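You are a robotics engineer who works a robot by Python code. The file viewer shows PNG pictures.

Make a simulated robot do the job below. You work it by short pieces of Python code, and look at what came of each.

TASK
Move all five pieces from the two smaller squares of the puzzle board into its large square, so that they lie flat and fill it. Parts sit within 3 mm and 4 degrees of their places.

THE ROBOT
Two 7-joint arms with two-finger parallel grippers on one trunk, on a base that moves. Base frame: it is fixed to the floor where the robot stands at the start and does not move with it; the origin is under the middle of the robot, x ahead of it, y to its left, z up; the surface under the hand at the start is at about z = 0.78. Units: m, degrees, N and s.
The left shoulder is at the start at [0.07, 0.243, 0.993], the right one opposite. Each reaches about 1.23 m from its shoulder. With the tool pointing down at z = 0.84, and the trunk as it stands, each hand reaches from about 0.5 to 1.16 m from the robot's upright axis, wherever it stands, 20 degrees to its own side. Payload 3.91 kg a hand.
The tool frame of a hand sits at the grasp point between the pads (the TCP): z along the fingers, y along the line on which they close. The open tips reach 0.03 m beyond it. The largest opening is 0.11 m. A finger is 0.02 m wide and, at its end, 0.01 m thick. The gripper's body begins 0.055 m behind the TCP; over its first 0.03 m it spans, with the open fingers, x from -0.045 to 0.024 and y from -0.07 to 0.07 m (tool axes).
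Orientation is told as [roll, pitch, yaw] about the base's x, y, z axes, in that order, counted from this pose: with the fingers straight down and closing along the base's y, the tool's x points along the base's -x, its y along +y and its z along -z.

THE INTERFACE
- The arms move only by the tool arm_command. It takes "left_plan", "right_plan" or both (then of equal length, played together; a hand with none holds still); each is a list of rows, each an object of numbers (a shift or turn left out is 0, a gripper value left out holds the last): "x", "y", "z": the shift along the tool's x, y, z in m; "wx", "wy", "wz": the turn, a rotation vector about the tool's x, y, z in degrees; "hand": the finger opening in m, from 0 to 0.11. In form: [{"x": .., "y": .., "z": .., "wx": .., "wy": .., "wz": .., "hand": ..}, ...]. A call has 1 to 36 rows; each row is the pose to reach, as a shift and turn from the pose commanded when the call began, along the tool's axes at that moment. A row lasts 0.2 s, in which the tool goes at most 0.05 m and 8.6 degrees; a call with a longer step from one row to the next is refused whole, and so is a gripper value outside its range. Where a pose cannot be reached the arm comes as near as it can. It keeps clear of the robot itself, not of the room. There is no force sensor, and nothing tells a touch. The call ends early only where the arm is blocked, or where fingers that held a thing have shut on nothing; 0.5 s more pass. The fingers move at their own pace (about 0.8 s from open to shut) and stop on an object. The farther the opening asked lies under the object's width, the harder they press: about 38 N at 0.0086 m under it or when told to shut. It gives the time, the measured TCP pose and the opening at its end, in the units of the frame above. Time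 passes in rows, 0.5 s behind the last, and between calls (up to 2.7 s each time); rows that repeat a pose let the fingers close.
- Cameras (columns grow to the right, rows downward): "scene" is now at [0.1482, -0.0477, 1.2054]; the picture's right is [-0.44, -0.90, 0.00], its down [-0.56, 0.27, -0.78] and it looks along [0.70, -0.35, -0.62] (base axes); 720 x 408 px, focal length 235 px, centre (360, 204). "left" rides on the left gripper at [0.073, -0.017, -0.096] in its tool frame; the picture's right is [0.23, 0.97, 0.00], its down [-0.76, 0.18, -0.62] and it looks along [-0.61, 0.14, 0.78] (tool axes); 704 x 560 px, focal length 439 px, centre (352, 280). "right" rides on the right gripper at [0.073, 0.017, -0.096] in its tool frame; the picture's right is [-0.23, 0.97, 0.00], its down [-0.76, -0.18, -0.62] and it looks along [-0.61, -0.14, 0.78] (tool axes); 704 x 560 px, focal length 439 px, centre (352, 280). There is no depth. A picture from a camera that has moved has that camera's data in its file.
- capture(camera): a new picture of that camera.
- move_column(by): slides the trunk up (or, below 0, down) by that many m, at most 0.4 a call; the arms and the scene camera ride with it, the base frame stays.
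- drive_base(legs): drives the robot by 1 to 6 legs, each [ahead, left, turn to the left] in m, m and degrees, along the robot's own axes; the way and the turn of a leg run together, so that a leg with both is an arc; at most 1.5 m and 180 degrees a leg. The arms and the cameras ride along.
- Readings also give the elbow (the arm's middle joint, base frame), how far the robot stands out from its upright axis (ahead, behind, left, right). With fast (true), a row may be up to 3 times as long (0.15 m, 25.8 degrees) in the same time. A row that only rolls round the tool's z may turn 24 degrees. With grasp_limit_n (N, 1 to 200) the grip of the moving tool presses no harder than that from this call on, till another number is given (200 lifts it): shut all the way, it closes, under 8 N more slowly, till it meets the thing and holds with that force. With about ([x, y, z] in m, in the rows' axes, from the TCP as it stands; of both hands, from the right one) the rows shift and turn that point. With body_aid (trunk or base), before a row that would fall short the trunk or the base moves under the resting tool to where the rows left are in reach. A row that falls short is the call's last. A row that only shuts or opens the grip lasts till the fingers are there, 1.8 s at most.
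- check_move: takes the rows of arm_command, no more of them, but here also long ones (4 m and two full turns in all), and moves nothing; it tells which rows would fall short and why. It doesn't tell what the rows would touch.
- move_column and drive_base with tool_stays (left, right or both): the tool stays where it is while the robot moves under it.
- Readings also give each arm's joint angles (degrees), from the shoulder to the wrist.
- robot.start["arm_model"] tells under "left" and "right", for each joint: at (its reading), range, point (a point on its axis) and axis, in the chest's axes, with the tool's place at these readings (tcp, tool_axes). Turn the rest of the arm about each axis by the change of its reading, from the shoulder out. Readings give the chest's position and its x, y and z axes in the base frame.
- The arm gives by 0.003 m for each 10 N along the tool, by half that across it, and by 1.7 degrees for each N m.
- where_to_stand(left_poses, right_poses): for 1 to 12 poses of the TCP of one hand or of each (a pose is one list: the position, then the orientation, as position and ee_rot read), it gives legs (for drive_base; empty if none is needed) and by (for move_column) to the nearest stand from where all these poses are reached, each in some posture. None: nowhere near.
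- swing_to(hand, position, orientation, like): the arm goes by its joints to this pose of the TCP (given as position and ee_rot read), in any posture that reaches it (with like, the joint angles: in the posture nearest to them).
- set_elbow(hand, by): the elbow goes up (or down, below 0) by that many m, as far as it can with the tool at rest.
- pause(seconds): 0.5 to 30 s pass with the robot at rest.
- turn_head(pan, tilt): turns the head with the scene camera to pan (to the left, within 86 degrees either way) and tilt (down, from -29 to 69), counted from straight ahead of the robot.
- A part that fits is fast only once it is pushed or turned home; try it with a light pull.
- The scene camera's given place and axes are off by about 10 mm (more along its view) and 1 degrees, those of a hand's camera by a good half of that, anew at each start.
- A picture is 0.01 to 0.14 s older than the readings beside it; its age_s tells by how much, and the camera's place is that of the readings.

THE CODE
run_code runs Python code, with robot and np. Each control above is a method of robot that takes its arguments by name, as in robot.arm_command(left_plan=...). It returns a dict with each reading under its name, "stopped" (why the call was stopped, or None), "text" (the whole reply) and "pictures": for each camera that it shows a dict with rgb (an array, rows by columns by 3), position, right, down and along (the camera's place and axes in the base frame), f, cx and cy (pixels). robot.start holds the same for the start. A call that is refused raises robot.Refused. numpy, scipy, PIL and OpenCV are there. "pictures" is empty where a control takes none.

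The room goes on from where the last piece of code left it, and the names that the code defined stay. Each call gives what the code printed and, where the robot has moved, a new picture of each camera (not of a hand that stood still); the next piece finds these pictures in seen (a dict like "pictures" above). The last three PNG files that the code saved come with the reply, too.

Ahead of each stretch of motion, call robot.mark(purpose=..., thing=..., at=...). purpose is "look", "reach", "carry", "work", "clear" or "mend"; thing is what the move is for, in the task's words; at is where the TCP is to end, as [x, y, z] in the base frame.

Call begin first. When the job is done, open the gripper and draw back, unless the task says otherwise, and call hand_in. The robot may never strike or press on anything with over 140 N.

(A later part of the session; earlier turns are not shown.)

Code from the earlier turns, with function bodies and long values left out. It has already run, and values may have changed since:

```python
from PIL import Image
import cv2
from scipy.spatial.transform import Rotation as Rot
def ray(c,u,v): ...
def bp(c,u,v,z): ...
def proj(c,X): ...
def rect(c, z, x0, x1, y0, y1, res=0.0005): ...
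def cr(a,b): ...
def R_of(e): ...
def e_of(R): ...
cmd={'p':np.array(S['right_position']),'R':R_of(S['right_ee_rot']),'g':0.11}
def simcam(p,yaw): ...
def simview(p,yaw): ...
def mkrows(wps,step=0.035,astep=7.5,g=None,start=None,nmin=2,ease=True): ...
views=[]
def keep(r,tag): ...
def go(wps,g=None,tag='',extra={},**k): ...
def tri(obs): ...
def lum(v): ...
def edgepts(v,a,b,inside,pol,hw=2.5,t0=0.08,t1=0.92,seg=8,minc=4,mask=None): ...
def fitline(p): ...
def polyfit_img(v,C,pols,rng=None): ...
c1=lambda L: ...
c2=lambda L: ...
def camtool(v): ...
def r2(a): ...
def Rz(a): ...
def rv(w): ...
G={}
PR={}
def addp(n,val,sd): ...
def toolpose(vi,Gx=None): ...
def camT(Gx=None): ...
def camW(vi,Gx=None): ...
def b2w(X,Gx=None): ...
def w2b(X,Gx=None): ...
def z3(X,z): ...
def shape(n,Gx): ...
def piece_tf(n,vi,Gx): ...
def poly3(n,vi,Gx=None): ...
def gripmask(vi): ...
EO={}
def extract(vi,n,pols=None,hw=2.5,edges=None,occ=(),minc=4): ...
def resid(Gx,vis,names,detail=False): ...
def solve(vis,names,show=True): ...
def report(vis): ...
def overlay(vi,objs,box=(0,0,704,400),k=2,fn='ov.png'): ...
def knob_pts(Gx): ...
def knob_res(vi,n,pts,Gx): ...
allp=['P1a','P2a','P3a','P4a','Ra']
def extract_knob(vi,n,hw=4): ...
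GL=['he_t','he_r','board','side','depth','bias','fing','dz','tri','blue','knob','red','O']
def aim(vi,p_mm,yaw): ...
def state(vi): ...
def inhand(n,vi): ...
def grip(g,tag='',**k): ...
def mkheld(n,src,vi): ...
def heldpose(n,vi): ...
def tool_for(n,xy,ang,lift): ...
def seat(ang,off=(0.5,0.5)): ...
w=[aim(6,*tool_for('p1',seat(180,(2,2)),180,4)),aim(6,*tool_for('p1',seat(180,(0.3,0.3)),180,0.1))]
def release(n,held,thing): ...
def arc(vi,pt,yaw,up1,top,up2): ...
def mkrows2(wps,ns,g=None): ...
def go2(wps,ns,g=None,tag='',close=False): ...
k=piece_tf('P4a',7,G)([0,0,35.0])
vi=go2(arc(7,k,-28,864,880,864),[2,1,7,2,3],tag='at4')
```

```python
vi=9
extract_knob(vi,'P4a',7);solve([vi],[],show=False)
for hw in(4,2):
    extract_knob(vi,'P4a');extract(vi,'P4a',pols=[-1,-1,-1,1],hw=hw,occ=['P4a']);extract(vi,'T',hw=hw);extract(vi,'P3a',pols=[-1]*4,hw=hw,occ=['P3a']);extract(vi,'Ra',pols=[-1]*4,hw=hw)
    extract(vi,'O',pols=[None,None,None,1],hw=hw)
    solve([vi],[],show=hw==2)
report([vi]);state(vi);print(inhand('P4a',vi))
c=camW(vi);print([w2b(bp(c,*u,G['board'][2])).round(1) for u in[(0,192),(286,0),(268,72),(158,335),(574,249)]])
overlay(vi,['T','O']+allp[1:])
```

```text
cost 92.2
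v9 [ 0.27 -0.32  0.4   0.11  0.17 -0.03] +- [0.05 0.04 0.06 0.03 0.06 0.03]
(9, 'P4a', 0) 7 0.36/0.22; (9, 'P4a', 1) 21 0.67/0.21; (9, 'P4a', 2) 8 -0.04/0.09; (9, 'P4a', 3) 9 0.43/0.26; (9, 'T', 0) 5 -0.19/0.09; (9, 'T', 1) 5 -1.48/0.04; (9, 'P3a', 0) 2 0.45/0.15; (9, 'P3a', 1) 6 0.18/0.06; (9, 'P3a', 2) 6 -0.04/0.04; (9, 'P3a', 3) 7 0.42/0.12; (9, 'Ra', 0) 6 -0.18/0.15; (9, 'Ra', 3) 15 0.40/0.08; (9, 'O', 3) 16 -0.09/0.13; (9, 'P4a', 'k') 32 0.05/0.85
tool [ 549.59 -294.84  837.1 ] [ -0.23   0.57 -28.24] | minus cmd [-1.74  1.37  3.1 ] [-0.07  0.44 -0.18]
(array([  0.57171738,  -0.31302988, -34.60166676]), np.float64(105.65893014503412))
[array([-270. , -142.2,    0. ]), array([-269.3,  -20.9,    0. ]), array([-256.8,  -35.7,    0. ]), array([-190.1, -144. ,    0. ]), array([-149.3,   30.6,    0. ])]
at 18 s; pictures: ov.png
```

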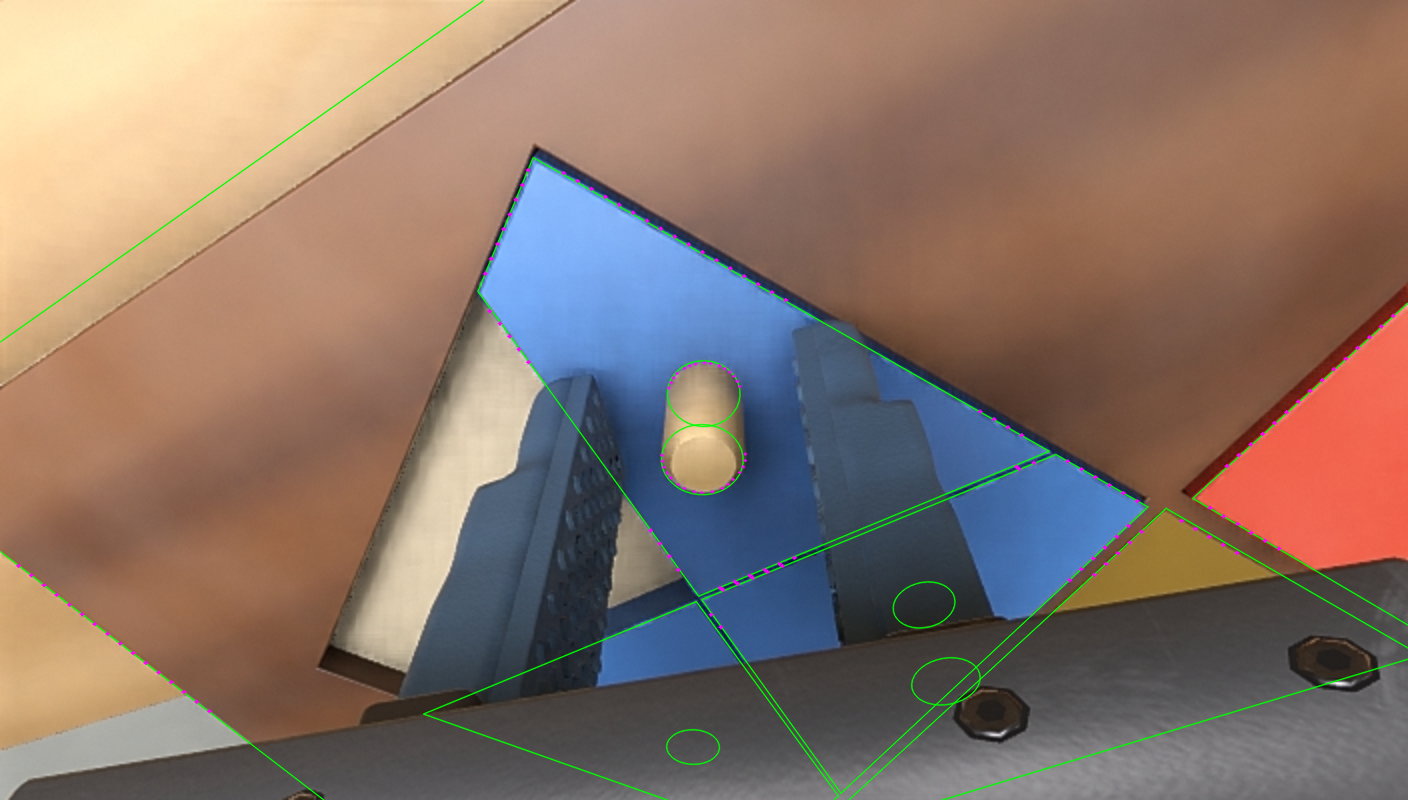

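```python
import time;t=time.time()
extract(9,'T',pols=[0,0,0],hw=2);EO.pop((9,'T',0),None);EO.pop((9,'T',1),None)
GV=[1,2,3,4,5,6,9]
solve(GV,GL+allp+['p1'],show=GL+allp+['v9']);print(time.time()-t)
report([9]);state(9);k,a=inhand('P4a',9);print(k,a)
if abs(k[1])<0.6 and abs(k[0])<1.5: r=grip(0.0,'grip4')
```

```text
cost 101.6
he_t [-3.23 -0.38 -6.37] +- [0.27 0.2  0.5 ]
he_r [0.2  0.08 0.04] +- [0.05 0.05 0.08]
board [ 761.87 -309.26  799.55  -12.73] +- [0.29 0.23 0.52 0.08]
side [148.73] +- [0.24]
depth [7.63] +- [0.05]
bias [0.01] +- [0.03]
fing [29.88  9.66  0.69] +- [0.5  0.08 0.16]
dz [2.95] +- [0.18]
tri [ -78.89  -74.4  -145.59   33.08  -79.09   74.3 ] +- [0.16 0.25 0.25 0.13 0.16 0.15]
blue [-23.2  -39.66  49.22  -3.29  45.75 -23.13  33.48] +- [0.08 0.08 0.12 0.07 0.1  0.08 0.1 ]
knob [22.12  6.23] +- [0.17 0.04]
red [77.28] +- [0.15]
O [-275.     99.88 -176.59  150.  ] +- [30.    0.17  0.3  30.  ]
P1a [ -13.69  -11.29 -100.06] +- [0.1  0.1  0.07]
P2a [-129.69  -80.17  -89.79] +- [0.22 0.16 0.13]
P3a [-1.4631e+02 -1.6270e+01  6.0000e-02] +- [0.23 0.11 0.07]
P4a [-210.16  -32.99   90.21] +- [0.32 0.15 0.08]
Ra [-135.47   90.38   31.74] +- [0.22 0.2  0.08]
v9 [ 0.19 -0.17  0.12  0.06  0.02 -0.  ] +- [0.31 0.35 0.22 0.06 0.08 0.06]
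3.7544515132904053
(9, 'P4a', 0) 7 0.30/0.25; (9, 'P4a', 1) 21 0.23/0.07; (9, 'P4a', 2) 8 -0.03/0.08; (9, 'P4a', 3) 9 0.21/0.24; (9, 'P3a', 0) 2 0.27/0.14; (9, 'P3a', 1) 6 0.10/0.04; (9, 'P3a', 2) 6 -0.00/0.03; (9, 'P3a', 3) 7 0.25/0.10; (9, 'Ra', 0) 6 0.01/0.15; (9, 'Ra', 3) 15 0.12/0.05; (9, 'O', 3) 16 -0.04/0.08; (9, 'P4a', 'k') 32 0.03/0.47
tool [ 549.51 -294.7   836.82] [ -0.21   0.42 -28.21] | minus cmd [-1.82  1.52  2.82] [-0.04  0.29 -0.16]
[  0.53794545  -0.19774652 -34.30994966] 105.68349003309822
stopped: None | t 19.0 [0.5495, -0.2954, 0.8377] [0.1, 0.2, -28.1] 0.0118
view 10
at 19 s; pictures: scene, right
```

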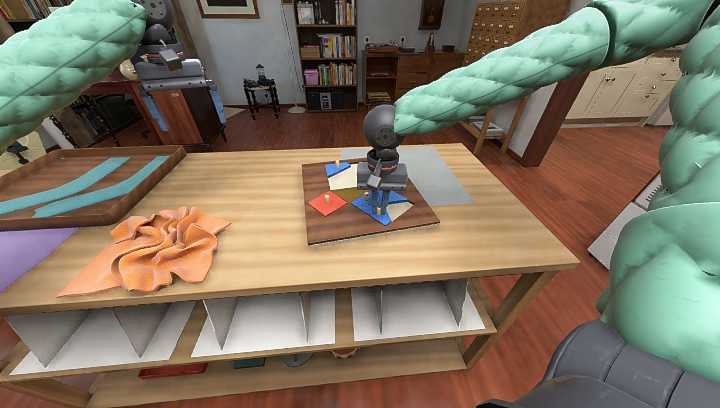

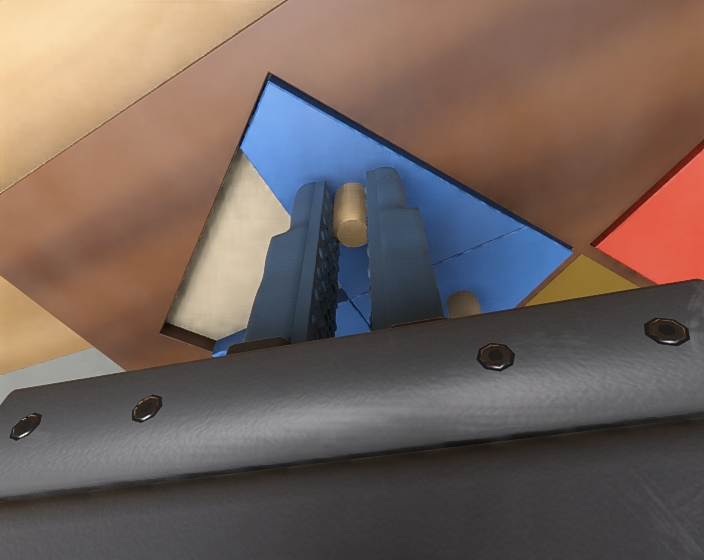

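```python
G['O'][0]=-270;PR['O'][0][0]=-270
vi=10;toolpose(vi)
extract(9,'O',pols=[1,None,None,1],hw=3);solve([9],['O'],show=False)
for hw in(3,2):
    extract(vi,'P3a',pols=[None,-1,-1,None],hw=hw,occ=['P3a']);extract(vi,'Ra',pols=[-1]*4,hw=hw);extract(vi,'O',pols=[1,None,None,1],hw=hw)
    solve([vi],[],show=False)
mkheld('p4','P4a',vi)
for hw in(3,2):
    extract(vi,'p4',pols=[-1,-1,-1,1],hw=hw,occ=['p4']);solve([vi],['p4'],show=hw==2)
report([vi]);state(vi);print(heldpose('p4',vi))
# first piece after release
toolpose(8)
for hw in(4,2):
    extract(8,'L',pols=[None,None,1,1],hw=hw,occ=['P1b']);extract(8,'Lf',pols=[None,None,-1,-1],hw=hw,occ=['P1b']);extract(8,'O',pols=[None,None,1,1],hw=hw)
    extract(8,'P1b',pols=[-1,None,None,-1],hw=hw,occ=['P1b']);extract_knob(8,'P1b')
    solve([8],['P1b'],show=hw==2)
report([8]);print(w2b(poly3('P1b',8)).round(2))
def sep(A,B):
    best=-1e9
    for X,Y in((A,B),(B,A)):
        for i in range(len(X)):
            t=X[(i+1)%len(X)]-X[i];n=np.array([t[1],-t[0]])/np.linalg.norm(t)
            if n@(X.mean(0)-X[i])>0:n=-n
            best=max(best,((Y-X[i])@n).min())
    return best
def poly2(n,q=None):
    q=G[n] if q is None else q;return shape(n,G)@r2(q[2]).T+q[:2]
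def gaps(A,placed):
    h=G['side'][0]/2;return np.array([h-abs(A[:,0]).max(),h-abs(A[:,1]).max()]+[sep(A,poly2(n)) for n in placed])
from scipy.optimize import minimize
def bestxy(n,xy,ang,placed):
    s=minimize(lambda d:-gaps(poly2(n,np.r_[xy+d,ang]),placed).min()+0.01*d@d,[0.1,0.1],method='Nelder-Mead',options=dict(initial_simplex=[[0,0],[.5,0],[0,.5]]))
    print('best',(xy+s.x).round(2),gaps(poly2(n,np.r_[xy+s.x,ang]),placed).round(2));return xy+s.x
xy=bestxy('P',seat(90),90,['P1b'])
pt,yw=tool_for('p4',xy,90,15);print(pt,yw)
robot.mark(purpose='carry',thing='second blue piece to the far-right corner of the large square',at=(tool_for('p4',seat(90),90,0)[0]/1000).tolist())
vi=go2(arc(10,pt,yw,876,890,876),[3,1,7,2,3],tag='hov4')
```

```text
cost 9.5
p4 [ 1.0900e+00  9.0000e-02  1.0573e+02 -3.4310e+01 -2.8000e-01 -3.0000e-02] +- [0.07 0.07 0.11 0.18 0.17 0.33]
v10 [ 0.43  0.06 -0.71  0.03  0.08 -0.09] +- [0.07 0.08 0.06 0.05 0.07 0.04]
(10, 'P3a', 1) 6 0.19/0.00; (10, 'P3a', 2) 6 -0.10/0.04; (10, 'Ra', 0) 6 -0.13/0.07; (10, 'Ra', 3) 15 0.19/0.05; (10, 'O', 0) 41 0.02/0.08; (10, 'O', 3) 17 0.02/0.09; (10, 'p4', 0) 7 -0.02/0.07; (10, 'p4', 1) 32 0.01/0.05; (10, 'p4', 2) 8 -0.04/0.07; (10, 'p4', 3) 8 0.02/0.16
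tool [ 549.32 -295.02  837.27] [  0.07   0.33 -28.19] | minus cmd [-2.01  1.19  3.27] [ 0.24  0.19 -0.14]
(array([-209.56344308,  -33.07244345,    3.39717724]), np.float64(90.27662285155958), array([[-169.78848683,  -56.08564459,    3.20300197],
       [-170.13814528,   16.33714263,    3.04602926],
       [-255.29939169,  -36.58605481,    3.68631459],
       [-242.93428797,  -56.36495356,    3.65368833]]))
cost 25.7
P1b [ 49.14  33.82 180.3 ] +- [0.1  0.23 0.15]
v8 [-2.01  0.17 -0.   -0.03  0.06 -0.02] +- [0.16 0.27 0.19 0.07 0.08 0.06]
(8, 'L', 3) 25 -0.20/0.14; (8, 'Lf', 3) 26 0.19/0.03; (8, 'O', 2) 37 0.03/0.05; (8, 'P1b', 0) 22 -0.05/0.51; (8, 'P1b', 3) 10 -0.09/0.20; (8, 'P1b', 'k') 32 -0.10/0.28
[[ 72.14  73.6    2.95]
 [ -0.28  73.23   2.95]
 [ 52.67 -11.92   2.95]
 [ 72.45   0.45   2.95]]
best [ 33.5  -49.96] [1.2 1.2 1.2]
[ 782.53097522 -364.92925971  851.81481605] -28.46580730259211
16 rows; stopped: None | t 22.6 [0.7825, -0.3656, 0.8515] [0.1, -0.1, -28.1] 0.0118 [-48.4, 133.4, 37.7, 101.7, 114.2, -67.0, 65.7]
view 11
at 23 s; pictures: scene, right
```

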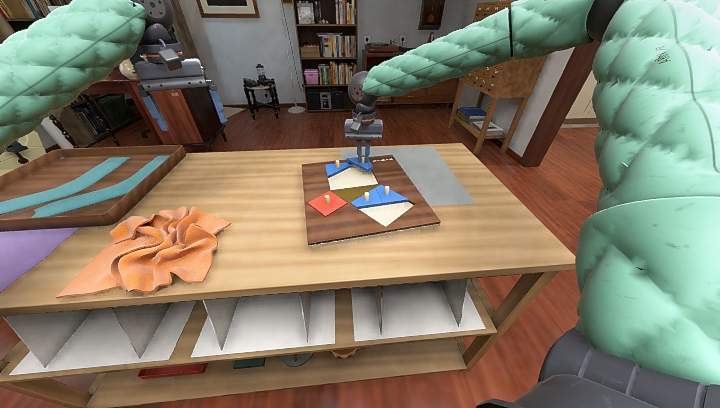

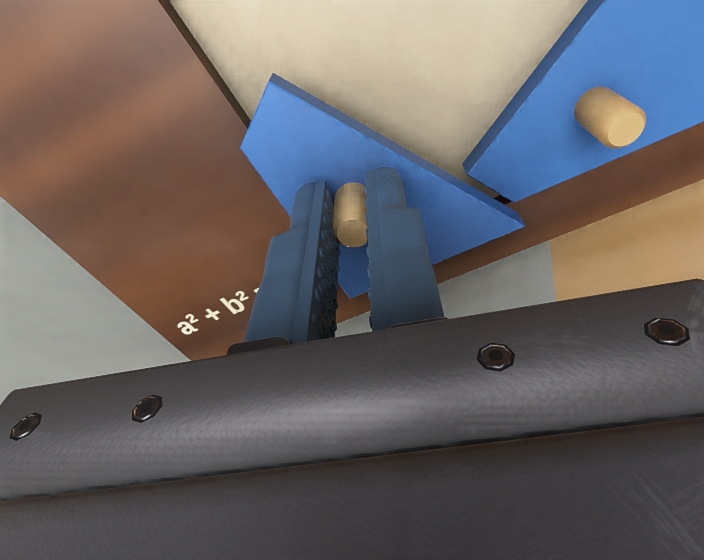

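```python
vi=11
G['P1b']=PR['P1b'][0].copy()
for hw in(5,3,2):
    extract(vi,'L',pols=[None,None,None,1],hw=hw,occ=['p4']);extract(vi,'Lf',pols=[None,None,None,-1],hw=hw,occ=['p4']);extract(vi,'O',pols=[None,None,1,1],hw=hw,occ=['p4'])
    extract(vi,'P1b',pols=[None,-1,-1,-1],hw=hw,occ=['P1b']);extract_knob(vi,'P1b',hw+2)
    extract(vi,'p4',pols=[-1,-1,None,-1],hw=2,occ=['p4'])
    solve([10,vi],['P1b','p4'],show=hw==2)
report([vi]);state(vi);k,a,C=heldpose('p4',vi);print(k,a,C,gaps(C[:,:2],['P1b']));print(poly2('P1b'))
overlay(vi,['L','O','p4','P1b']);overlay(8,['L','O','P1b'],fn='ov1.png')
```

```text
cost 39.1
P1b [ 49.05  33.78 179.88] +- [0.09 0.15 0.12]
p4 [ 1.0800e+00  1.0000e-01  1.0576e+02 -3.4250e+01 -1.8000e-01 -1.0000e-01] +- [0.06 0.06 0.09 0.16 0.14 0.32]
v10 [ 0.43  0.06 -0.71  0.03  0.08 -0.09] +- [0.07 0.08 0.06 0.05 0.07 0.04]
v11 [-0.08  0.44  0.77 -0.05  0.07 -0.05] +- [0.18 0.14 0.2  0.08 0.08 0.07]
(11, 'L', 3) 18 0.15/0.07; (11, 'Lf', 3) 17 -0.11/0.05; (11, 'O', 2) 32 0.01/0.03; (11, 'P1b', 1) 25 0.11/0.18; (11, 'P1b', 2) 6 -0.54/0.38; (11, 'P1b', 3) 17 0.09/0.12; (11, 'p4', 0) 7 0.20/0.17; (11, 'p4', 1) 31 -0.01/0.05; (11, 'p4', 3) 8 -0.00/0.17; (11, 'P1b', 'k') 32 -0.20/0.47
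tool [ 782.96 -364.93  852.09] [-2.000e-02 -0.000e+00 -2.816e+01] | minus cmd [-1.58  1.19  3.54] [0.22 0.19 0.17]
[ 33.91329982 -49.85143352  18.2804064 ] 90.33192807951578 [[ 73.71119068 -72.82547669  18.39659132]
 [ 73.29162778  -0.40341875  18.12000215]
 [-11.82008979 -53.40991157  18.26118595]
 [  0.56432829 -73.17656971  18.34547626]] [0.65247377 1.18709474 1.18220755]
[[ 72.32978999  73.40084398]
 [ -0.09386545  73.54625125]
 [ 52.24722377 -11.97639523]
 [ 72.11006715   0.25345115]]
at 23 s; pictures: ov.png, ov1.png
```

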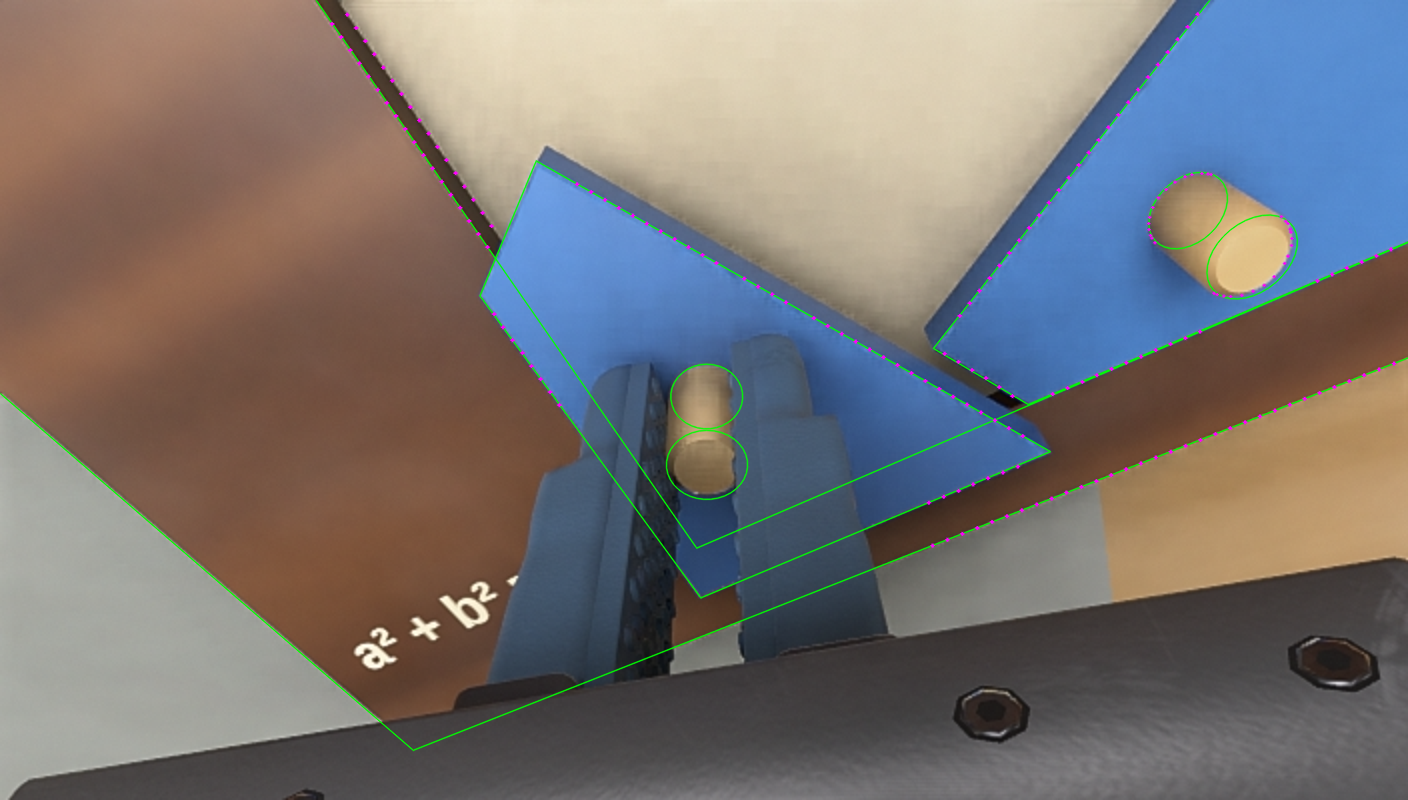

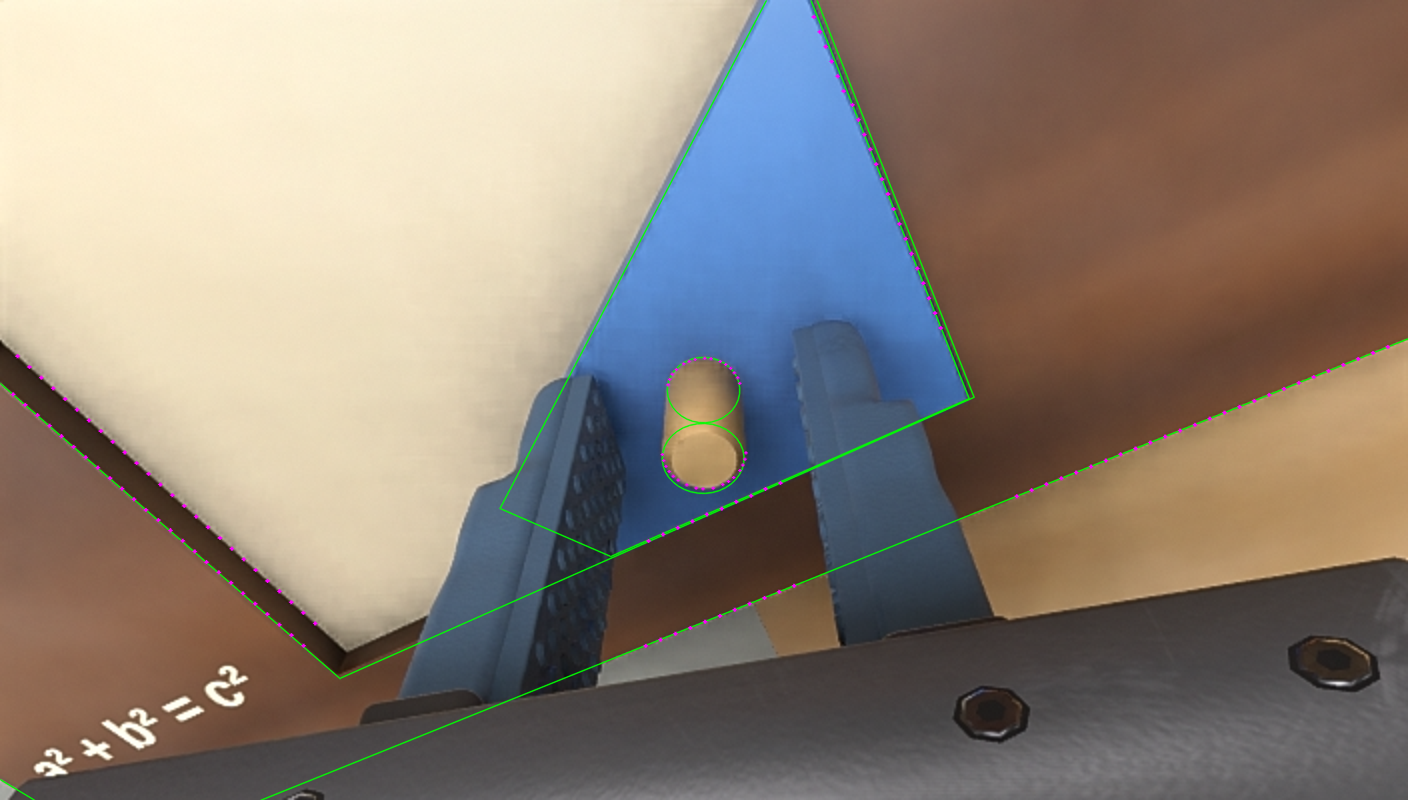

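```python
print(G['O'])
GV=list(range(1,12));OB=allp+['p1','P1b','p4']
solve(GV,GL+OB,show=False)
extract(8,'L',pols=[None,None,1,1],hw=2,occ=['P1b'],minc=2);extract(11,'O',pols=[None,None,1,1],hw=3,occ=['p4'])
print([k for k in EO if k[0]==11])
solve(GV,GL+OB,show=GL+['P1b','p1','p4','v7','v8','v11'])
report([8,11]);state(7);state(8);state(11);k,a,C=heldpose('p4',11);print(k,a,C,gaps(C[:,:2],['P1b']));print(poly2('P1b'));print(heldpose('p1',7))
```

```text
[-269.42674474   98.69875859 -176.22345123  150.00314177]
[(11, 'L', 3), (11, 'Lf', 3), (11, 'P1b', 1), (11, 'P1b', 2), (11, 'P1b', 3), (11, 'p4', 0), (11, 'p4', 1), (11, 'p4', 3), (11, 'O', 2)]
cost 164.1
he_t [-3.21 -0.25 -6.24] +- [0.23 0.17 0.36]
he_r [0.23 0.08 0.08] +- [0.04 0.04 0.07]
board [ 761.92 -309.27  799.19  -12.74] +- [0.23 0.18 0.38 0.07]
side [148.85] +- [0.2]
depth [7.59] +- [0.04]
bias [0.] +- [0.02]
fing [30.06  9.66  0.71] +- [0.42 0.08 0.14]
dz [2.96] +- [0.17]
tri [ -78.98  -74.44 -145.71   33.12  -79.16   74.37] +- [0.13 0.23 0.21 0.12 0.13 0.13]
blue [-23.19 -39.72  49.3   -3.18  45.72 -23.11  33.47] +- [0.08 0.07 0.1  0.07 0.08 0.07 0.08]
knob [21.98  6.26] +- [0.14 0.03]
red [77.36] +- [0.13]
O [-269.7    99.98 -176.74  149.99] +- [ 0.33  0.14  0.24 30.  ]
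p1 [ 7.000e-02  1.100e-01 -1.646e+02 -3.512e+01 -3.600e-01  3.000e-02] +- [0.2  0.1  0.09 0.32 0.33 0.38]
P1b [ 50.32  33.83 179.97] +- [0.14 0.15 0.1 ]
p4 [ 1.0800e+00  2.0000e-02  1.0578e+02 -3.4540e+01 -1.0000e-02 -7.0000e-02] +- [0.2  0.11 0.13 0.31 0.17 0.33]
v7 [-0.14 -0.13  0.38  0.01 -0.04 -0.06] +- [0.26 0.39 0.33 0.07 0.08 0.06]
v8 [-0.99 -0.03  0.02  0.01  0.01 -0.03] +- [0.24 0.26 0.2  0.07 0.07 0.06]
v11 [ 1.04  0.17  0.75 -0.06  0.05 -0.03] +- [0.24 0.24 0.24 0.08 0.08 0.07]
(8, 'Lf', 3) 26 0.16/0.05; (8, 'O', 2) 37 -0.01/0.07; (8, 'P1b', 0) 22 -0.00/0.65; (8, 'P1b', 3) 10 0.06/0.15; (11, 'L', 3) 18 0.16/0.06; (11, 'Lf', 3) 17 -0.15/0.05; (11, 'P1b', 1) 25 0.13/0.13; (11, 'P1b', 2) 6 -0.38/0.36; (11, 'P1b', 3) 17 0.08/0.10; (11, 'p4', 0) 7 0.21/0.16; (11, 'p4', 1) 31 -0.02/0.05; (11, 'p4', 3) 8 -0.02/0.18; (8, 'L', 3) 24 -0.20/0.10; (11, 'O', 2) 32 0.00/0.05; (8, 'P1b', 'k') 32 -0.02/0.24; (11, 'P1b', 'k') 32 -0.05/0.37
tool [ 818.99 -287.42  837.58] [  0.06  -0.11 -28.25] | minus cmd [-1.64  0.99  3.29] [ 0.18 -0.14  0.06]
tool [ 818.62 -287.46  836.37] [ 1.100e-01 -2.000e-02 -2.825e+01] | minus cmd [-2.01  0.95  2.09] [ 0.23 -0.05  0.05]
tool [ 784.08 -365.19  852.07] [-2.000e-02 -2.000e-02 -2.815e+01] | minus cmd [-0.46  0.93  3.52] [0.21 0.17 0.18]
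[ 35.01112656 -49.94817331  18.34394787] 90.37275178374833 [[ 74.88335745 -72.88364739  18.42238614]
 [ 74.41171491  -0.38836568  18.34548308]
 [-10.69036286 -53.42065561  18.28534891]
 [  1.68846466 -73.27890962  18.32310027]] [-0.45688632  1.14756151  1.1503415 ]
[[ 73.53039919  73.53937208]
 [  1.03355245  73.57737452]
 [ 53.46618101 -11.89548957]
 [ 73.41099485   0.34344212]]
(array([51.01859119, 33.99811486,  3.26900394]), np.float64(179.896011342066), array([[ 74.28510982,  73.6775839 ,   3.05507014],
       [  1.78837258,  73.8091616 ,   3.05214066],
       [ 54.11061693, -11.73005854,   3.51646445],
       [ 74.07121389,   0.48293997,   3.45100901]]))
at 23 s; pictures: none, as the robot has not moved
```

```python
def snap(tag=''):
    keep({},tag);vi=len(views)-1;toolpose(vi);print('view',vi,views[vi]['p'],views[vi]['e'],views[vi]['position']);return vi
vi=snap('hov4b');print(views[11]['p'],views[11]['position'])
def shift(a,b,box):
    A=lum(views[a])[box[1]:box[3],box[0]:box[2]].astype(np.float32);B=lum(views[b])[box[1]:box[3],box[0]:box[2]].astype(np.float32)
    return cv2.findTransformECC(A,B,np.eye(2,3,dtype=np.float32),cv2.MOTION_TRANSLATION)[1][:,2].round(2)
print('11->12 text',shift(11,12,(170,290,245,340)),'knob1',shift(11,12,(565,80,655,150)),'held',shift(11,12,(330,175,370,250)))
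print('7->8 text',shift(7,8,(45,325,130,375)),'piece',shift(7,8,(468,160,495,205)))
print('9->10 red',shift(9,10,(580,200,660,270)))
G['v12']=G['v11'].copy()
for hw in(4,2):
    extract(vi,'L',pols=[None,None,None,1],hw=hw,occ=['p4']);extract(vi,'Lf',pols=[None,None,None,-1],hw=hw,occ=['p4']);extract(vi,'O',pols=[None,None,1,1],hw=hw,occ=['p4'])
    extract(vi,'P1b',pols=[None,-1,-1,-1],hw=hw,occ=['P1b']);extract_knob(vi,'P1b',hw+2)
    extract(vi,'p4',pols=[-1,-1,None,-1],hw=2,occ=['p4'])
    solve([vi],[],show=hw==2)
report([vi]);state(vi);k,a,C=heldpose('p4',vi);print(k,a,gaps(C[:,:2],['P1b']))
print(proj(camW(vi),poly3('O',vi)))
Image.fromarray(views[vi]['rgb']).crop((440,140,560,250)).resize((1200,1100),Image.BICUBIC).save('crop.png')
overlay(vi,['L','Lf','O','p4','P1b'],box=(440,140,560,250),k=10)
```

```text
Traceback (most recent call last):
  File "code24", line 4, in <module>
    vi=snap('hov4b');print(views[11]['p'],views[11]['position'])
  File "code24", line 3, in snap
    keep({},tag);vi=len(views)-1;toolpose(vi);print('view',vi,views[vi]['p'],views[vi]['e'],views[vi]['position']);return vi
    ~~~~^^^^^^^^
  File "code4", line 7, in keep
    v=dict(c);v.update(tag=tag,p=np.array(rr['right_position']),e=np.array(rr['right_ee_rot']),gap=rr['right_finger_gap'],cp=cmd['p'].copy(),cR=cmd['R'].copy())
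                                          ~~^^^^^^^^^^^^^^^^^^
KeyError: 'right_position'
at 23 s; pictures: none, as the robot has not moved
```

```python
def snap(tag=''):
    l=views[-1];keep({'right_position':l['p'],'right_ee_rot':l['e'],'right_finger_gap':l['gap']},tag);vi=len(views)-1;toolpose(vi);print('view',vi,l['position'],views[vi]['position']);return vi
vi=snap('hov4b')
def shift(a,b,box):
    A=lum(views[a])[box[1]:box[3],box[0]:box[2]].astype(np.float32);B=lum(views[b])[box[1]:box[3],box[0]:box[2]].astype(np.float32)
    return cv2.findTransformECC(A,B,np.eye(2,3,dtype=np.float32),cv2.MOTION_TRANSLATION)[1][:,2].round(2)
print('11->12 text',shift(11,12,(170,290,245,340)),'knob1',shift(11,12,(565,80,655,150)),'held',shift(11,12,(330,175,370,250)))
print('7->8 text',shift(7,8,(45,325,130,375)),'piece',shift(7,8,(468,160,495,205)))
print('9->10 red',shift(9,10,(580,200,660,270)))
G['v12']=G['v11'].copy()
for hw in(4,2):
    extract(vi,'L',pols=[None,None,None,1],hw=hw,occ=['p4']);extract(vi,'Lf',pols=[None,None,None,-1],hw=hw,occ=['p4']);extract(vi,'O',pols=[None,None,1,1],hw=hw,occ=['p4'])
    extract(vi,'P1b',pols=[None,-1,-1,-1],hw=hw,occ=['P1b']);extract_knob(vi,'P1b',hw+2)
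    extract(vi,'p4',pols=[-1,-1,None,-1],hw=2,occ=['p4'])
    solve([vi],[],show=hw==2)
report([vi]);state(vi);k,a,C=heldpose('p4',vi);print(k,a,gaps(C[:,:2],['P1b']))
print(proj(camW(vi),poly3('O',vi)))
overlay(vi,['L','Lf','O','p4','P1b'],box=(440,140,560,250),k=10)
overlay(vi,['L','Lf','O','p4','P1b'],box=(0,160,280,400),k=4,fn='ov1.png')
```

```text
view 12 [ 0.7271 -0.3158  0.9471] [ 0.7271 -0.3158  0.9471]
11->12 text [0. 0.] knob1 [ 0.01 -0.01] held [ 0.01 -0.01]
7->8 text [-0.48  2.6 ] piece [0.24 0.47]
9->10 red [-0.56 -1.62]
cost 22.8
v12 [ 1.05  0.18  0.74 -0.07  0.05 -0.03] +- [0.12 0.09 0.12 0.08 0.05 0.06]
(12, 'L', 3) 18 0.15/0.05; (12, 'Lf', 3) 16 -0.21/0.05; (12, 'O', 2) 32 0.01/0.05; (12, 'P1b', 1) 25 0.10/0.12; (12, 'P1b', 2) 6 -0.36/0.34; (12, 'P1b', 3) 18 0.09/0.10; (12, 'p4', 0) 7 0.20/0.15; (12, 'p4', 1) 31 -0.00/0.05; (12, 'p4', 3) 8 -0.00/0.19; (12, 'P1b', 'k') 32 0.00/0.36
tool [ 784.1  -365.19  852.06] [-2.000e-02 -3.000e-02 -2.814e+01] | minus cmd [-0.45  0.93  3.51] [0.21 0.17 0.19]
[ 35.02421755 -49.94440695  18.33198865] 90.37999639109206 [-0.47287371  1.14711228  1.14658228]
[[-2574.45876182 -2023.26868957]
 [  131.04179528  2651.15413243]
 [  992.13881672    65.43684859]
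 [  206.32800447   375.21145581]]
at 23 s; pictures: ov.png, ov1.png
```

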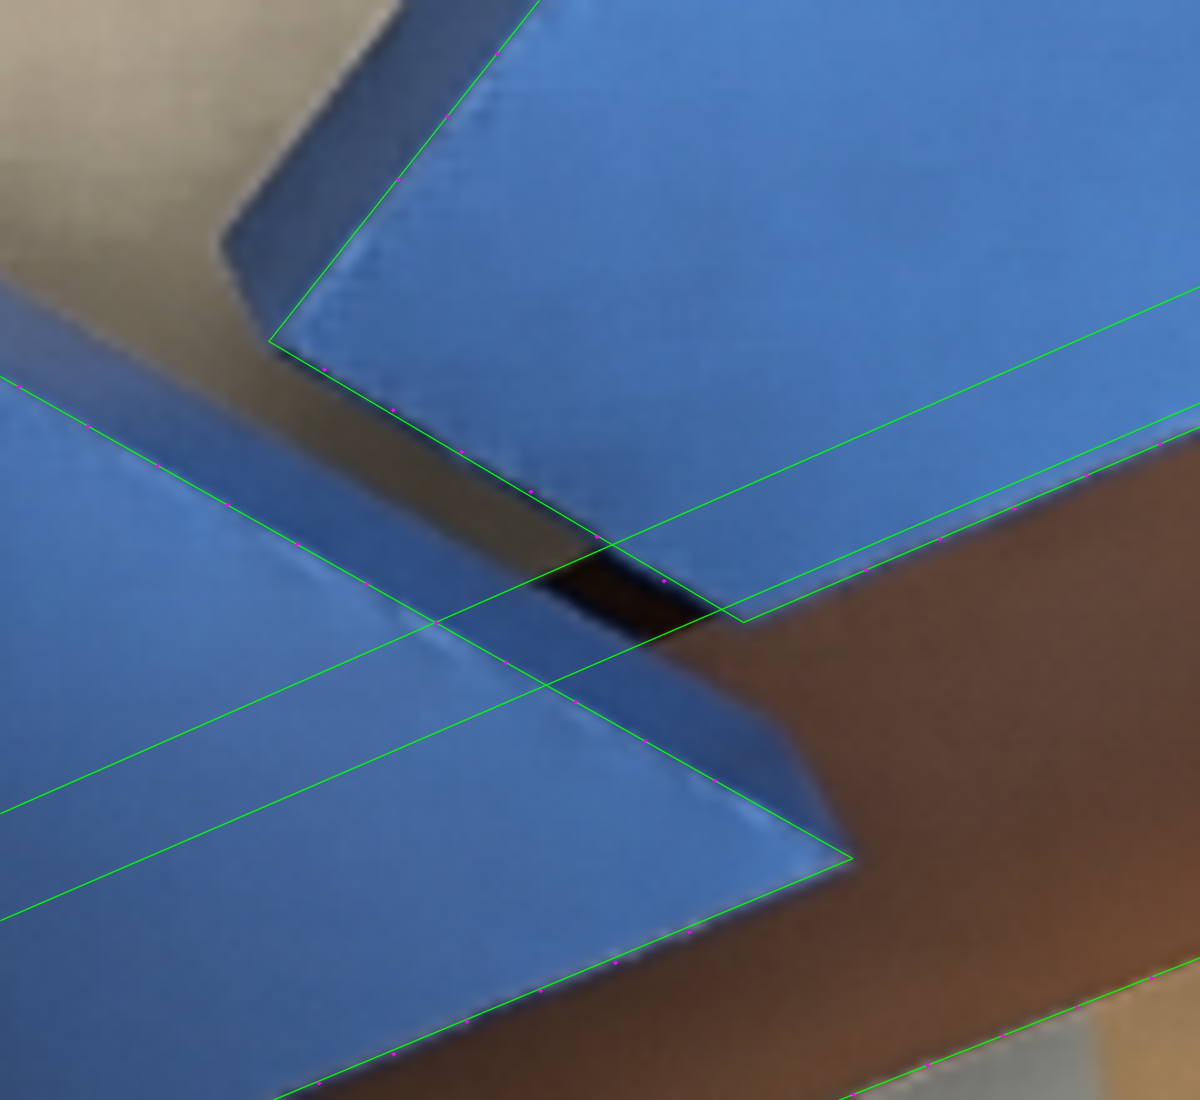

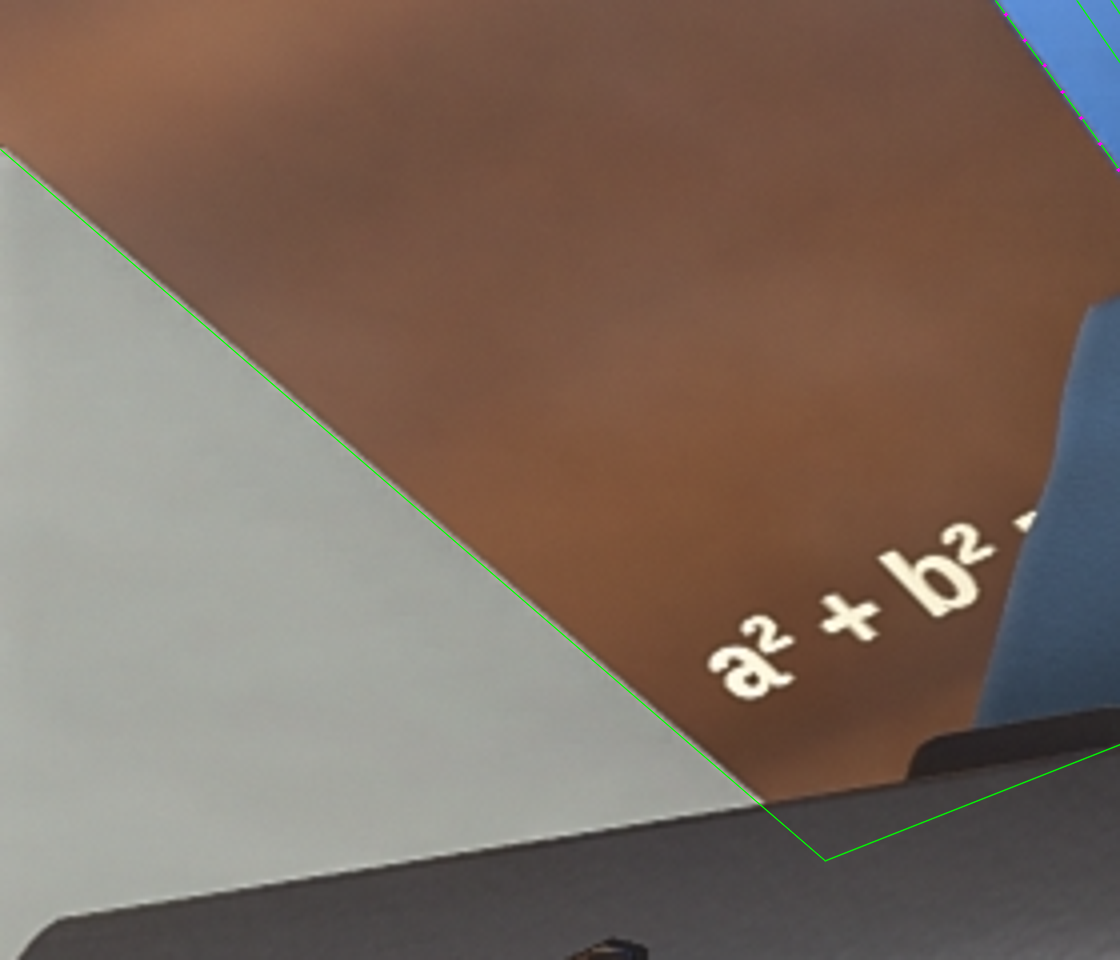

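```python
_poly3=poly3 if '_poly3' not in globals() else _poly3
def poly3(n,vi,Gx=None):
    Gx=Gx or G
    if n=='O':   # keep the outline's corners in front of the camera
        v=views[vi]
        if 'bxy' not in v: v['bxy']=w2b(v['tp']*1000)[:2]
        x,y=v['bxy'];q=Gx['O'];m=400 if v['tp'][2]>0.95 else 160
        x0=max(q[0],x-m) if x-m>-262 else q[0];y1=min(q[3],y+m)
        return b2w(z3([[x0,q[2]],[x0,y1],[q[1],y1],[q[1],q[2]]],0),Gx)
    return _poly3(n,vi,Gx)
for i in(6,7,8,11):extract(i,'O',pols=[None,None,1,1],hw=2.5)
solve(GV,GL+OB,show=['O','P1b','v8','v11','side','blue']);report([11])
k,a,C=heldpose('p4',11);print(k,a,gaps(C[:,:2],['P1b']))
xy=bestxy('P',seat(90),90,['P1b'])
def fit4(vi):
    for hw in(4,2):
        extract(vi,'L',pols=[None,None,None,1],hw=hw,occ=['p4']);extract(vi,'Lf',pols=[None,None,None,-1],hw=hw,occ=['p4']);extract(vi,'O',pols=[None,None,1,1],hw=hw,occ=['p4'])
        extract(vi,'P1b',pols=[None,-1,None,-1],hw=hw,occ=['P1b']);extract_knob(vi,'P1b',hw+2)
        extract(vi,'p4',pols=[-1,-1,None,-1],hw=2,occ=['p4'])
        solve([vi],[],show=hw==2)
    report([vi]);state(vi);k,a,C=heldpose('p4',vi);print(k,a,gaps(C[:,:2],['P1b']))
vi=go2([aim(11,*tool_for('p4',xy,90,12))],[2],tag='low4');fit4(vi)
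```

```text
cost 166.0
side [148.88] +- [0.2]
blue [-23.2  -39.72  49.31  -3.18  45.75 -23.13  33.49] +- [0.08 0.07 0.1  0.07 0.08 0.07 0.08]
O [-269.72   99.98 -176.7   150.  ] +- [ 0.33  0.14  0.24 30.  ]
P1b [ 50.34  33.89 179.97] +- [0.14 0.13 0.1 ]
v8 [-0.97 -0.02  0.02  0.01  0.02 -0.03] +- [0.24 0.25 0.2  0.07 0.07 0.06]
v11 [ 0.97  0.29  0.98 -0.16  0.09 -0.09] +- [0.23 0.23 0.2  0.06 0.07 0.06]
(11, 'L', 3) 18 0.15/0.04; (11, 'Lf', 3) 17 -0.13/0.05; (11, 'P1b', 1) 25 0.14/0.12; (11, 'P1b', 2) 6 -0.35/0.37; (11, 'P1b', 3) 17 0.06/0.10; (11, 'p4', 0) 7 0.21/0.16; (11, 'p4', 1) 31 -0.02/0.05; (11, 'p4', 3) 8 -0.01/0.18; (11, 'O', 2) 31 0.02/0.07; (11, 'O', 3) 28 -0.03/0.04; (11, 'P1b', 'k') 32 -0.00/0.35
[ 34.92140419 -49.86838773  18.55539349] 90.30818669620395 [-0.32960063  1.26205656  1.10612893]
best [ 33.67 -50.19] [1.05 1.05 1.05]
2 rows; stopped: None | t 23.4 [0.7818, -0.3655, 0.849] [0.2, 0.0, -28.6] 0.0118 [-48.5, 133.4, 37.6, 101.9, 114.1, -66.7, 66.2]
view 13
cost 17.0
v13 [ 0.46  0.5  -0.11 -0.13  0.12 -0.05] +- [0.11 0.04 0.08 0.04 0.05 0.04]
(13, 'L', 3) 19 0.10/0.03; (13, 'Lf', 3) 18 -0.14/0.05; (13, 'O', 2) 31 -0.01/0.05; (13, 'O', 3) 27 -0.01/0.05; (13, 'P1b', 1) 25 0.11/0.10; (13, 'P1b', 3) 16 0.10/0.08; (13, 'p4', 0) 7 0.31/0.10; (13, 'p4', 1) 31 0.01/0.06; (13, 'p4', 3) 8 0.01/0.21; (13, 'P1b', 'k') 32 0.14/0.34
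tool [ 782.68 -364.57  848.82] [ -0.05   0.03 -28.69] | minus cmd [-0.56  1.66  3.91] [ 0.06  0.19 -0.05]
[ 33.47170358 -49.62686623  15.08393141] 89.82183309081668 [1.09115559 1.48681448 0.58274326]
at 23 s; pictures: scene, right
```

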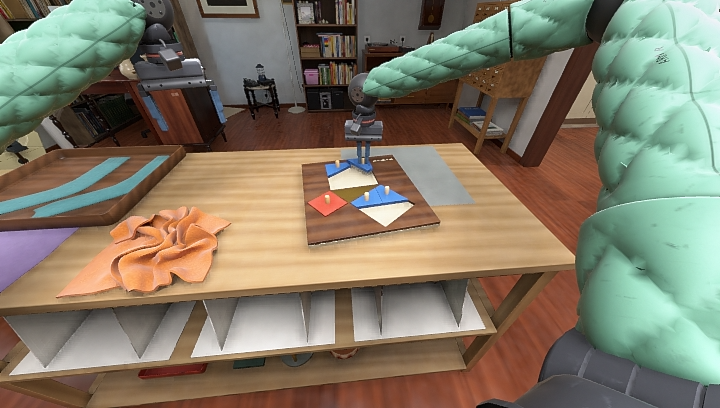

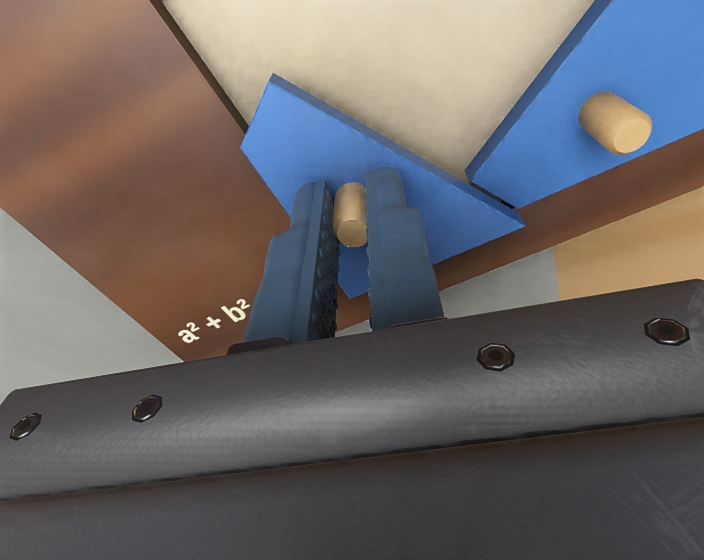

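```python
vi=go2([aim(13,*tool_for('p4',xy,90,10)),aim(13,*tool_for('p4',xy,90,4)),aim(13,*tool_for('p4',seat(90,(0.5,0.5)),90,-0.1))],[1,2,2],tag='down4');fit4(vi)
print('held shift',shift(13,vi,(330,175,370,250)))
```

```text
5 rows; stopped: None | t 24.6 [0.782, -0.3662, 0.8369] [0.2, 0.0, -28.6] 0.0118 [-49.3, 133.5, 37.3, 101.8, 113.7, -65.8, 66.2]
view 14
cost 22.1
v14 [ 1.21  0.12  1.31 -0.11  0.13  0.01] +- [0.11 0.04 0.07 0.04 0.04 0.04]
(14, 'L', 3) 20 0.12/0.04; (14, 'Lf', 3) 19 -0.18/0.04; (14, 'O', 2) 30 -0.03/0.05; (14, 'O', 3) 23 -0.01/0.05; (14, 'P1b', 1) 26 0.20/0.09; (14, 'P1b', 3) 14 0.11/0.08; (14, 'p4', 0) 7 0.31/0.07; (14, 'p4', 1) 31 0.01/0.10; (14, 'p4', 3) 8 -0.09/0.23; (14, 'P1b', 'k') 32 0.10/0.37
tool [ 783.16 -365.7   837.99] [ -0.05   0.07 -28.62] | minus cmd [-0.53  1.8   5.34] [ 0.    0.25 -0.17]
[ 34.16873028 -50.61554189   4.25453352] 89.88289809554963 [0.44657496 0.54036835 1.75064873]
held shift [-0.05 -0.03]
at 25 s; pictures: scene, right
```

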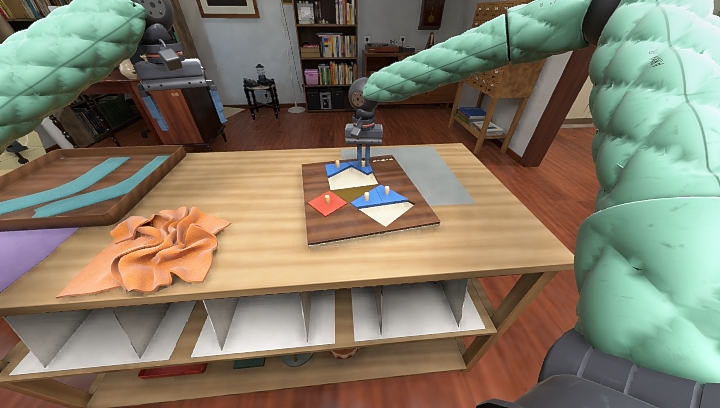

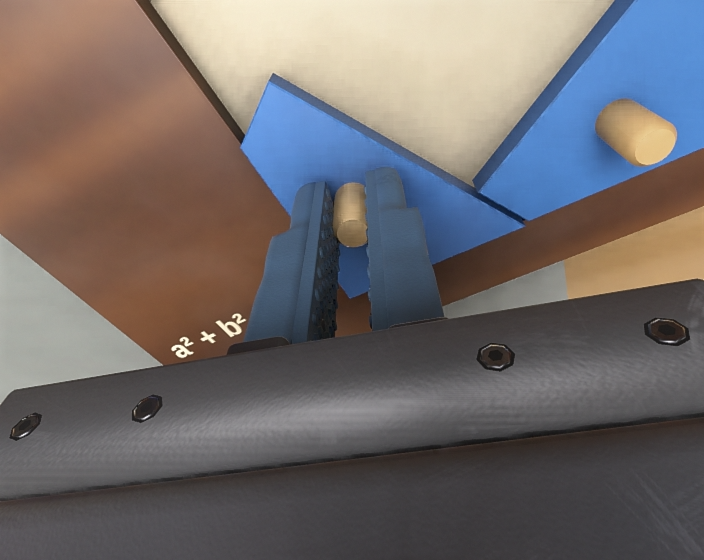

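```python
release('P4b','p4','second blue piece');vi=len(views)-1;toolpose(vi);G['v%d'%vi]=G['v14']*0.5
for hw in(5,2):
    extract(vi,'L',pols=[None,None,None,1],hw=hw,occ=['P4b']);extract(vi,'Lf',pols=[None,None,None,-1],hw=hw,occ=['P4b']);extract(vi,'O',pols=[None,None,1,1],hw=hw)
    extract(vi,'P1b',pols=[None,-1,None,-1],hw=hw,occ=['P1b']);extract_knob(vi,'P1b',hw+2)
    extract(vi,'P4b',pols=[-1,-1,None,-1],hw=hw,occ=['P4b']);extract_knob(vi,'P4b',hw+2)
    solve([vi],['P4b'],show=hw==2)
report([vi]);state(vi);print(gaps(poly2('P4b'),['P1b']))
k=piece_tf('P2a',vi,G)([0,0,35.0]);print(k)
robot.mark(purpose='reach',thing='third blue piece, in the middle square',at=(k/1000).tolist())
vi=go2(arc(vi,k,-28,864,880,864),[2,1,4,2,3],tag='at2')
```

```text
stopped: None | t 25.1 [0.783, -0.366, 0.8351] [0.2, 0.1, -28.6] 0.0315
view 15
cost 26.6
P4b [ 34.51 -50.73  89.9 ] +- [0.09 0.05 0.08]
v15 [ 0.42  0.56  0.42 -0.14  0.15  0.01] +- [0.1  0.04 0.07 0.04 0.04 0.04]
(15, 'L', 3) 21 0.10/0.08; (15, 'Lf', 3) 19 -0.19/0.04; (15, 'O', 2) 24 -0.11/0.06; (15, 'O', 3) 22 -0.12/0.07; (15, 'P1b', 1) 28 0.10/0.10; (15, 'P1b', 3) 12 0.15/0.06; (15, 'P4b', 0) 7 0.13/0.12; (15, 'P4b', 1) 19 0.17/0.50; (15, 'P4b', 3) 8 0.19/0.22; (15, 'P1b', 'k') 32 0.00/0.43; (15, 'P4b', 'k') 32 -0.01/0.29
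tool [ 783.68 -366.26  835.58] [ -0.11   0.19 -28.6 ] | minus cmd [-0.    1.24  2.92] [-0.06  0.38 -0.14]
[0.11604426 0.43425361 2.01976609]
[ 617.65962338 -358.86781236  837.12966056]
12 rows; stopped: None | t 27.9 [0.6168, -0.3585, 0.8363] [0.2, -0.4, -28.1] 0.0315 [-37.2, 122.3, 30.8, 124.9, 104.6, -66.7, 78.6]
view 16
at 28 s; pictures: scene, right
```

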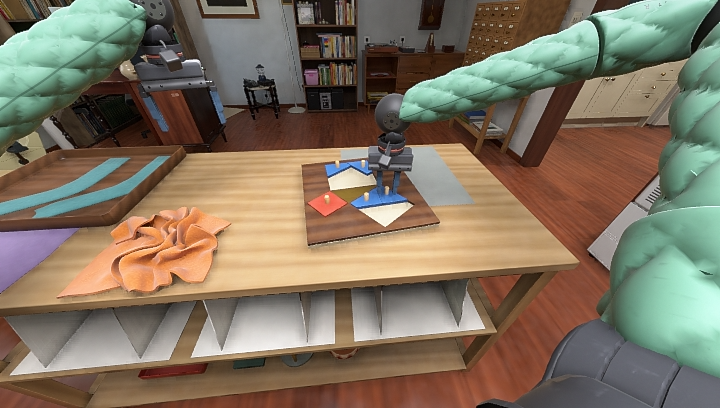

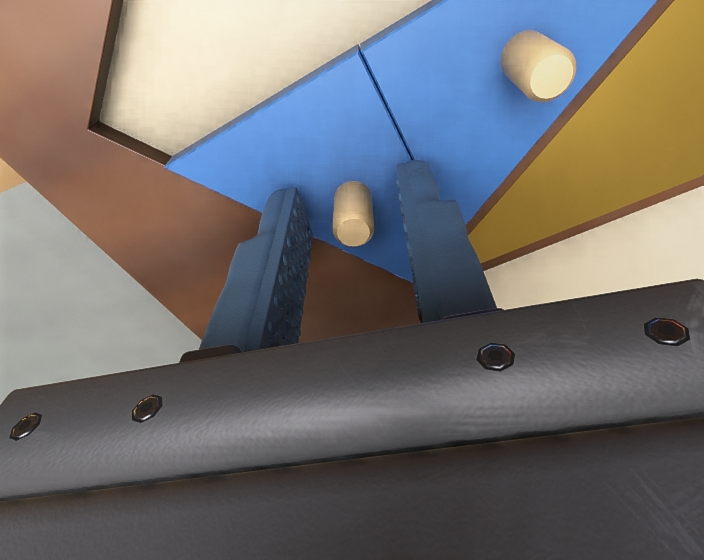

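```python
vi=16
addp('P3c',G['P3a'],[2,2,2]);addp('P2c',G['P2a'],[2,2,2])
def fit2src(vi,n):
    for hw in(4,2):
        extract(vi,'L',pols=[-1,None,None,None],hw=hw);extract(vi,'O',pols=[None,None,None,1],hw=hw)
        extract(vi,'P3c',pols=[-1,-1,None,-1],hw=min(hw,3),occ=['P3c']);extract_knob(vi,'P3c',hw+2)
        extract(vi,n,pols=[-1,-1,None,-1],hw=min(hw,3),occ=[n])
        if n[0]=='P':extract_knob(vi,n,hw+2)
        solve([vi],[n]+(['P3c'] if n[0]=='P' else []),show=hw==2)
    report([vi]);state(vi)
fit2src(16,'P2c');print(G['P2a'],G['P3a']);k,a=inhand('P2c',16);print(k,a)
overlay(16,['L','T','O','P2c','P3c'])
if abs(k[1])<0.6 and abs(k[0])<1.5: r=grip(0.0,'grip2')
```

```text
cost 14.6
P2c [-129.84  -80.34  -89.96] +- [0.13 0.13 0.09]
P3c [-146.22  -16.89    0.23] +- [0.1  0.14 0.11]
v16 [-0.12 -0.13  0.04  0.   -0.04  0.01] +- [0.15 0.15 0.07 0.06 0.07 0.07]
(16, 'L', 0) 25 0.01/0.07; (16, 'O', 3) 29 -0.02/0.06; (16, 'P3c', 0) 13 -0.04/0.55; (16, 'P3c', 1) 30 -0.03/0.15; (16, 'P3c', 3) 4 0.03/0.04; (16, 'P2c', 0) 14 -0.03/0.08; (16, 'P2c', 1) 17 0.03/0.24; (16, 'P2c', 3) 10 0.06/0.03; (16, 'P3c', 'k') 32 0.06/0.39; (16, 'P2c', 'k') 32 -0.09/0.27
tool [ 616.67 -358.96  836.26] [  0.22  -0.51 -28.07] | minus cmd [-1.    1.15  2.05] [ 0.17 -0.13 -0.21]
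[-129.76489736  -80.16424642  -89.79519803] [-1.46472202e+02 -1.62310324e+01  4.36236707e-02]
[  0.50157033   0.22538969 -34.14145876] -74.63185296428756
stopped: None | t 29.3 [0.6155, -0.3579, 0.8375] [0.3, -0.3, -28.1] 0.0119
view 17
at 29 s; pictures: scene, right, ov.png
```

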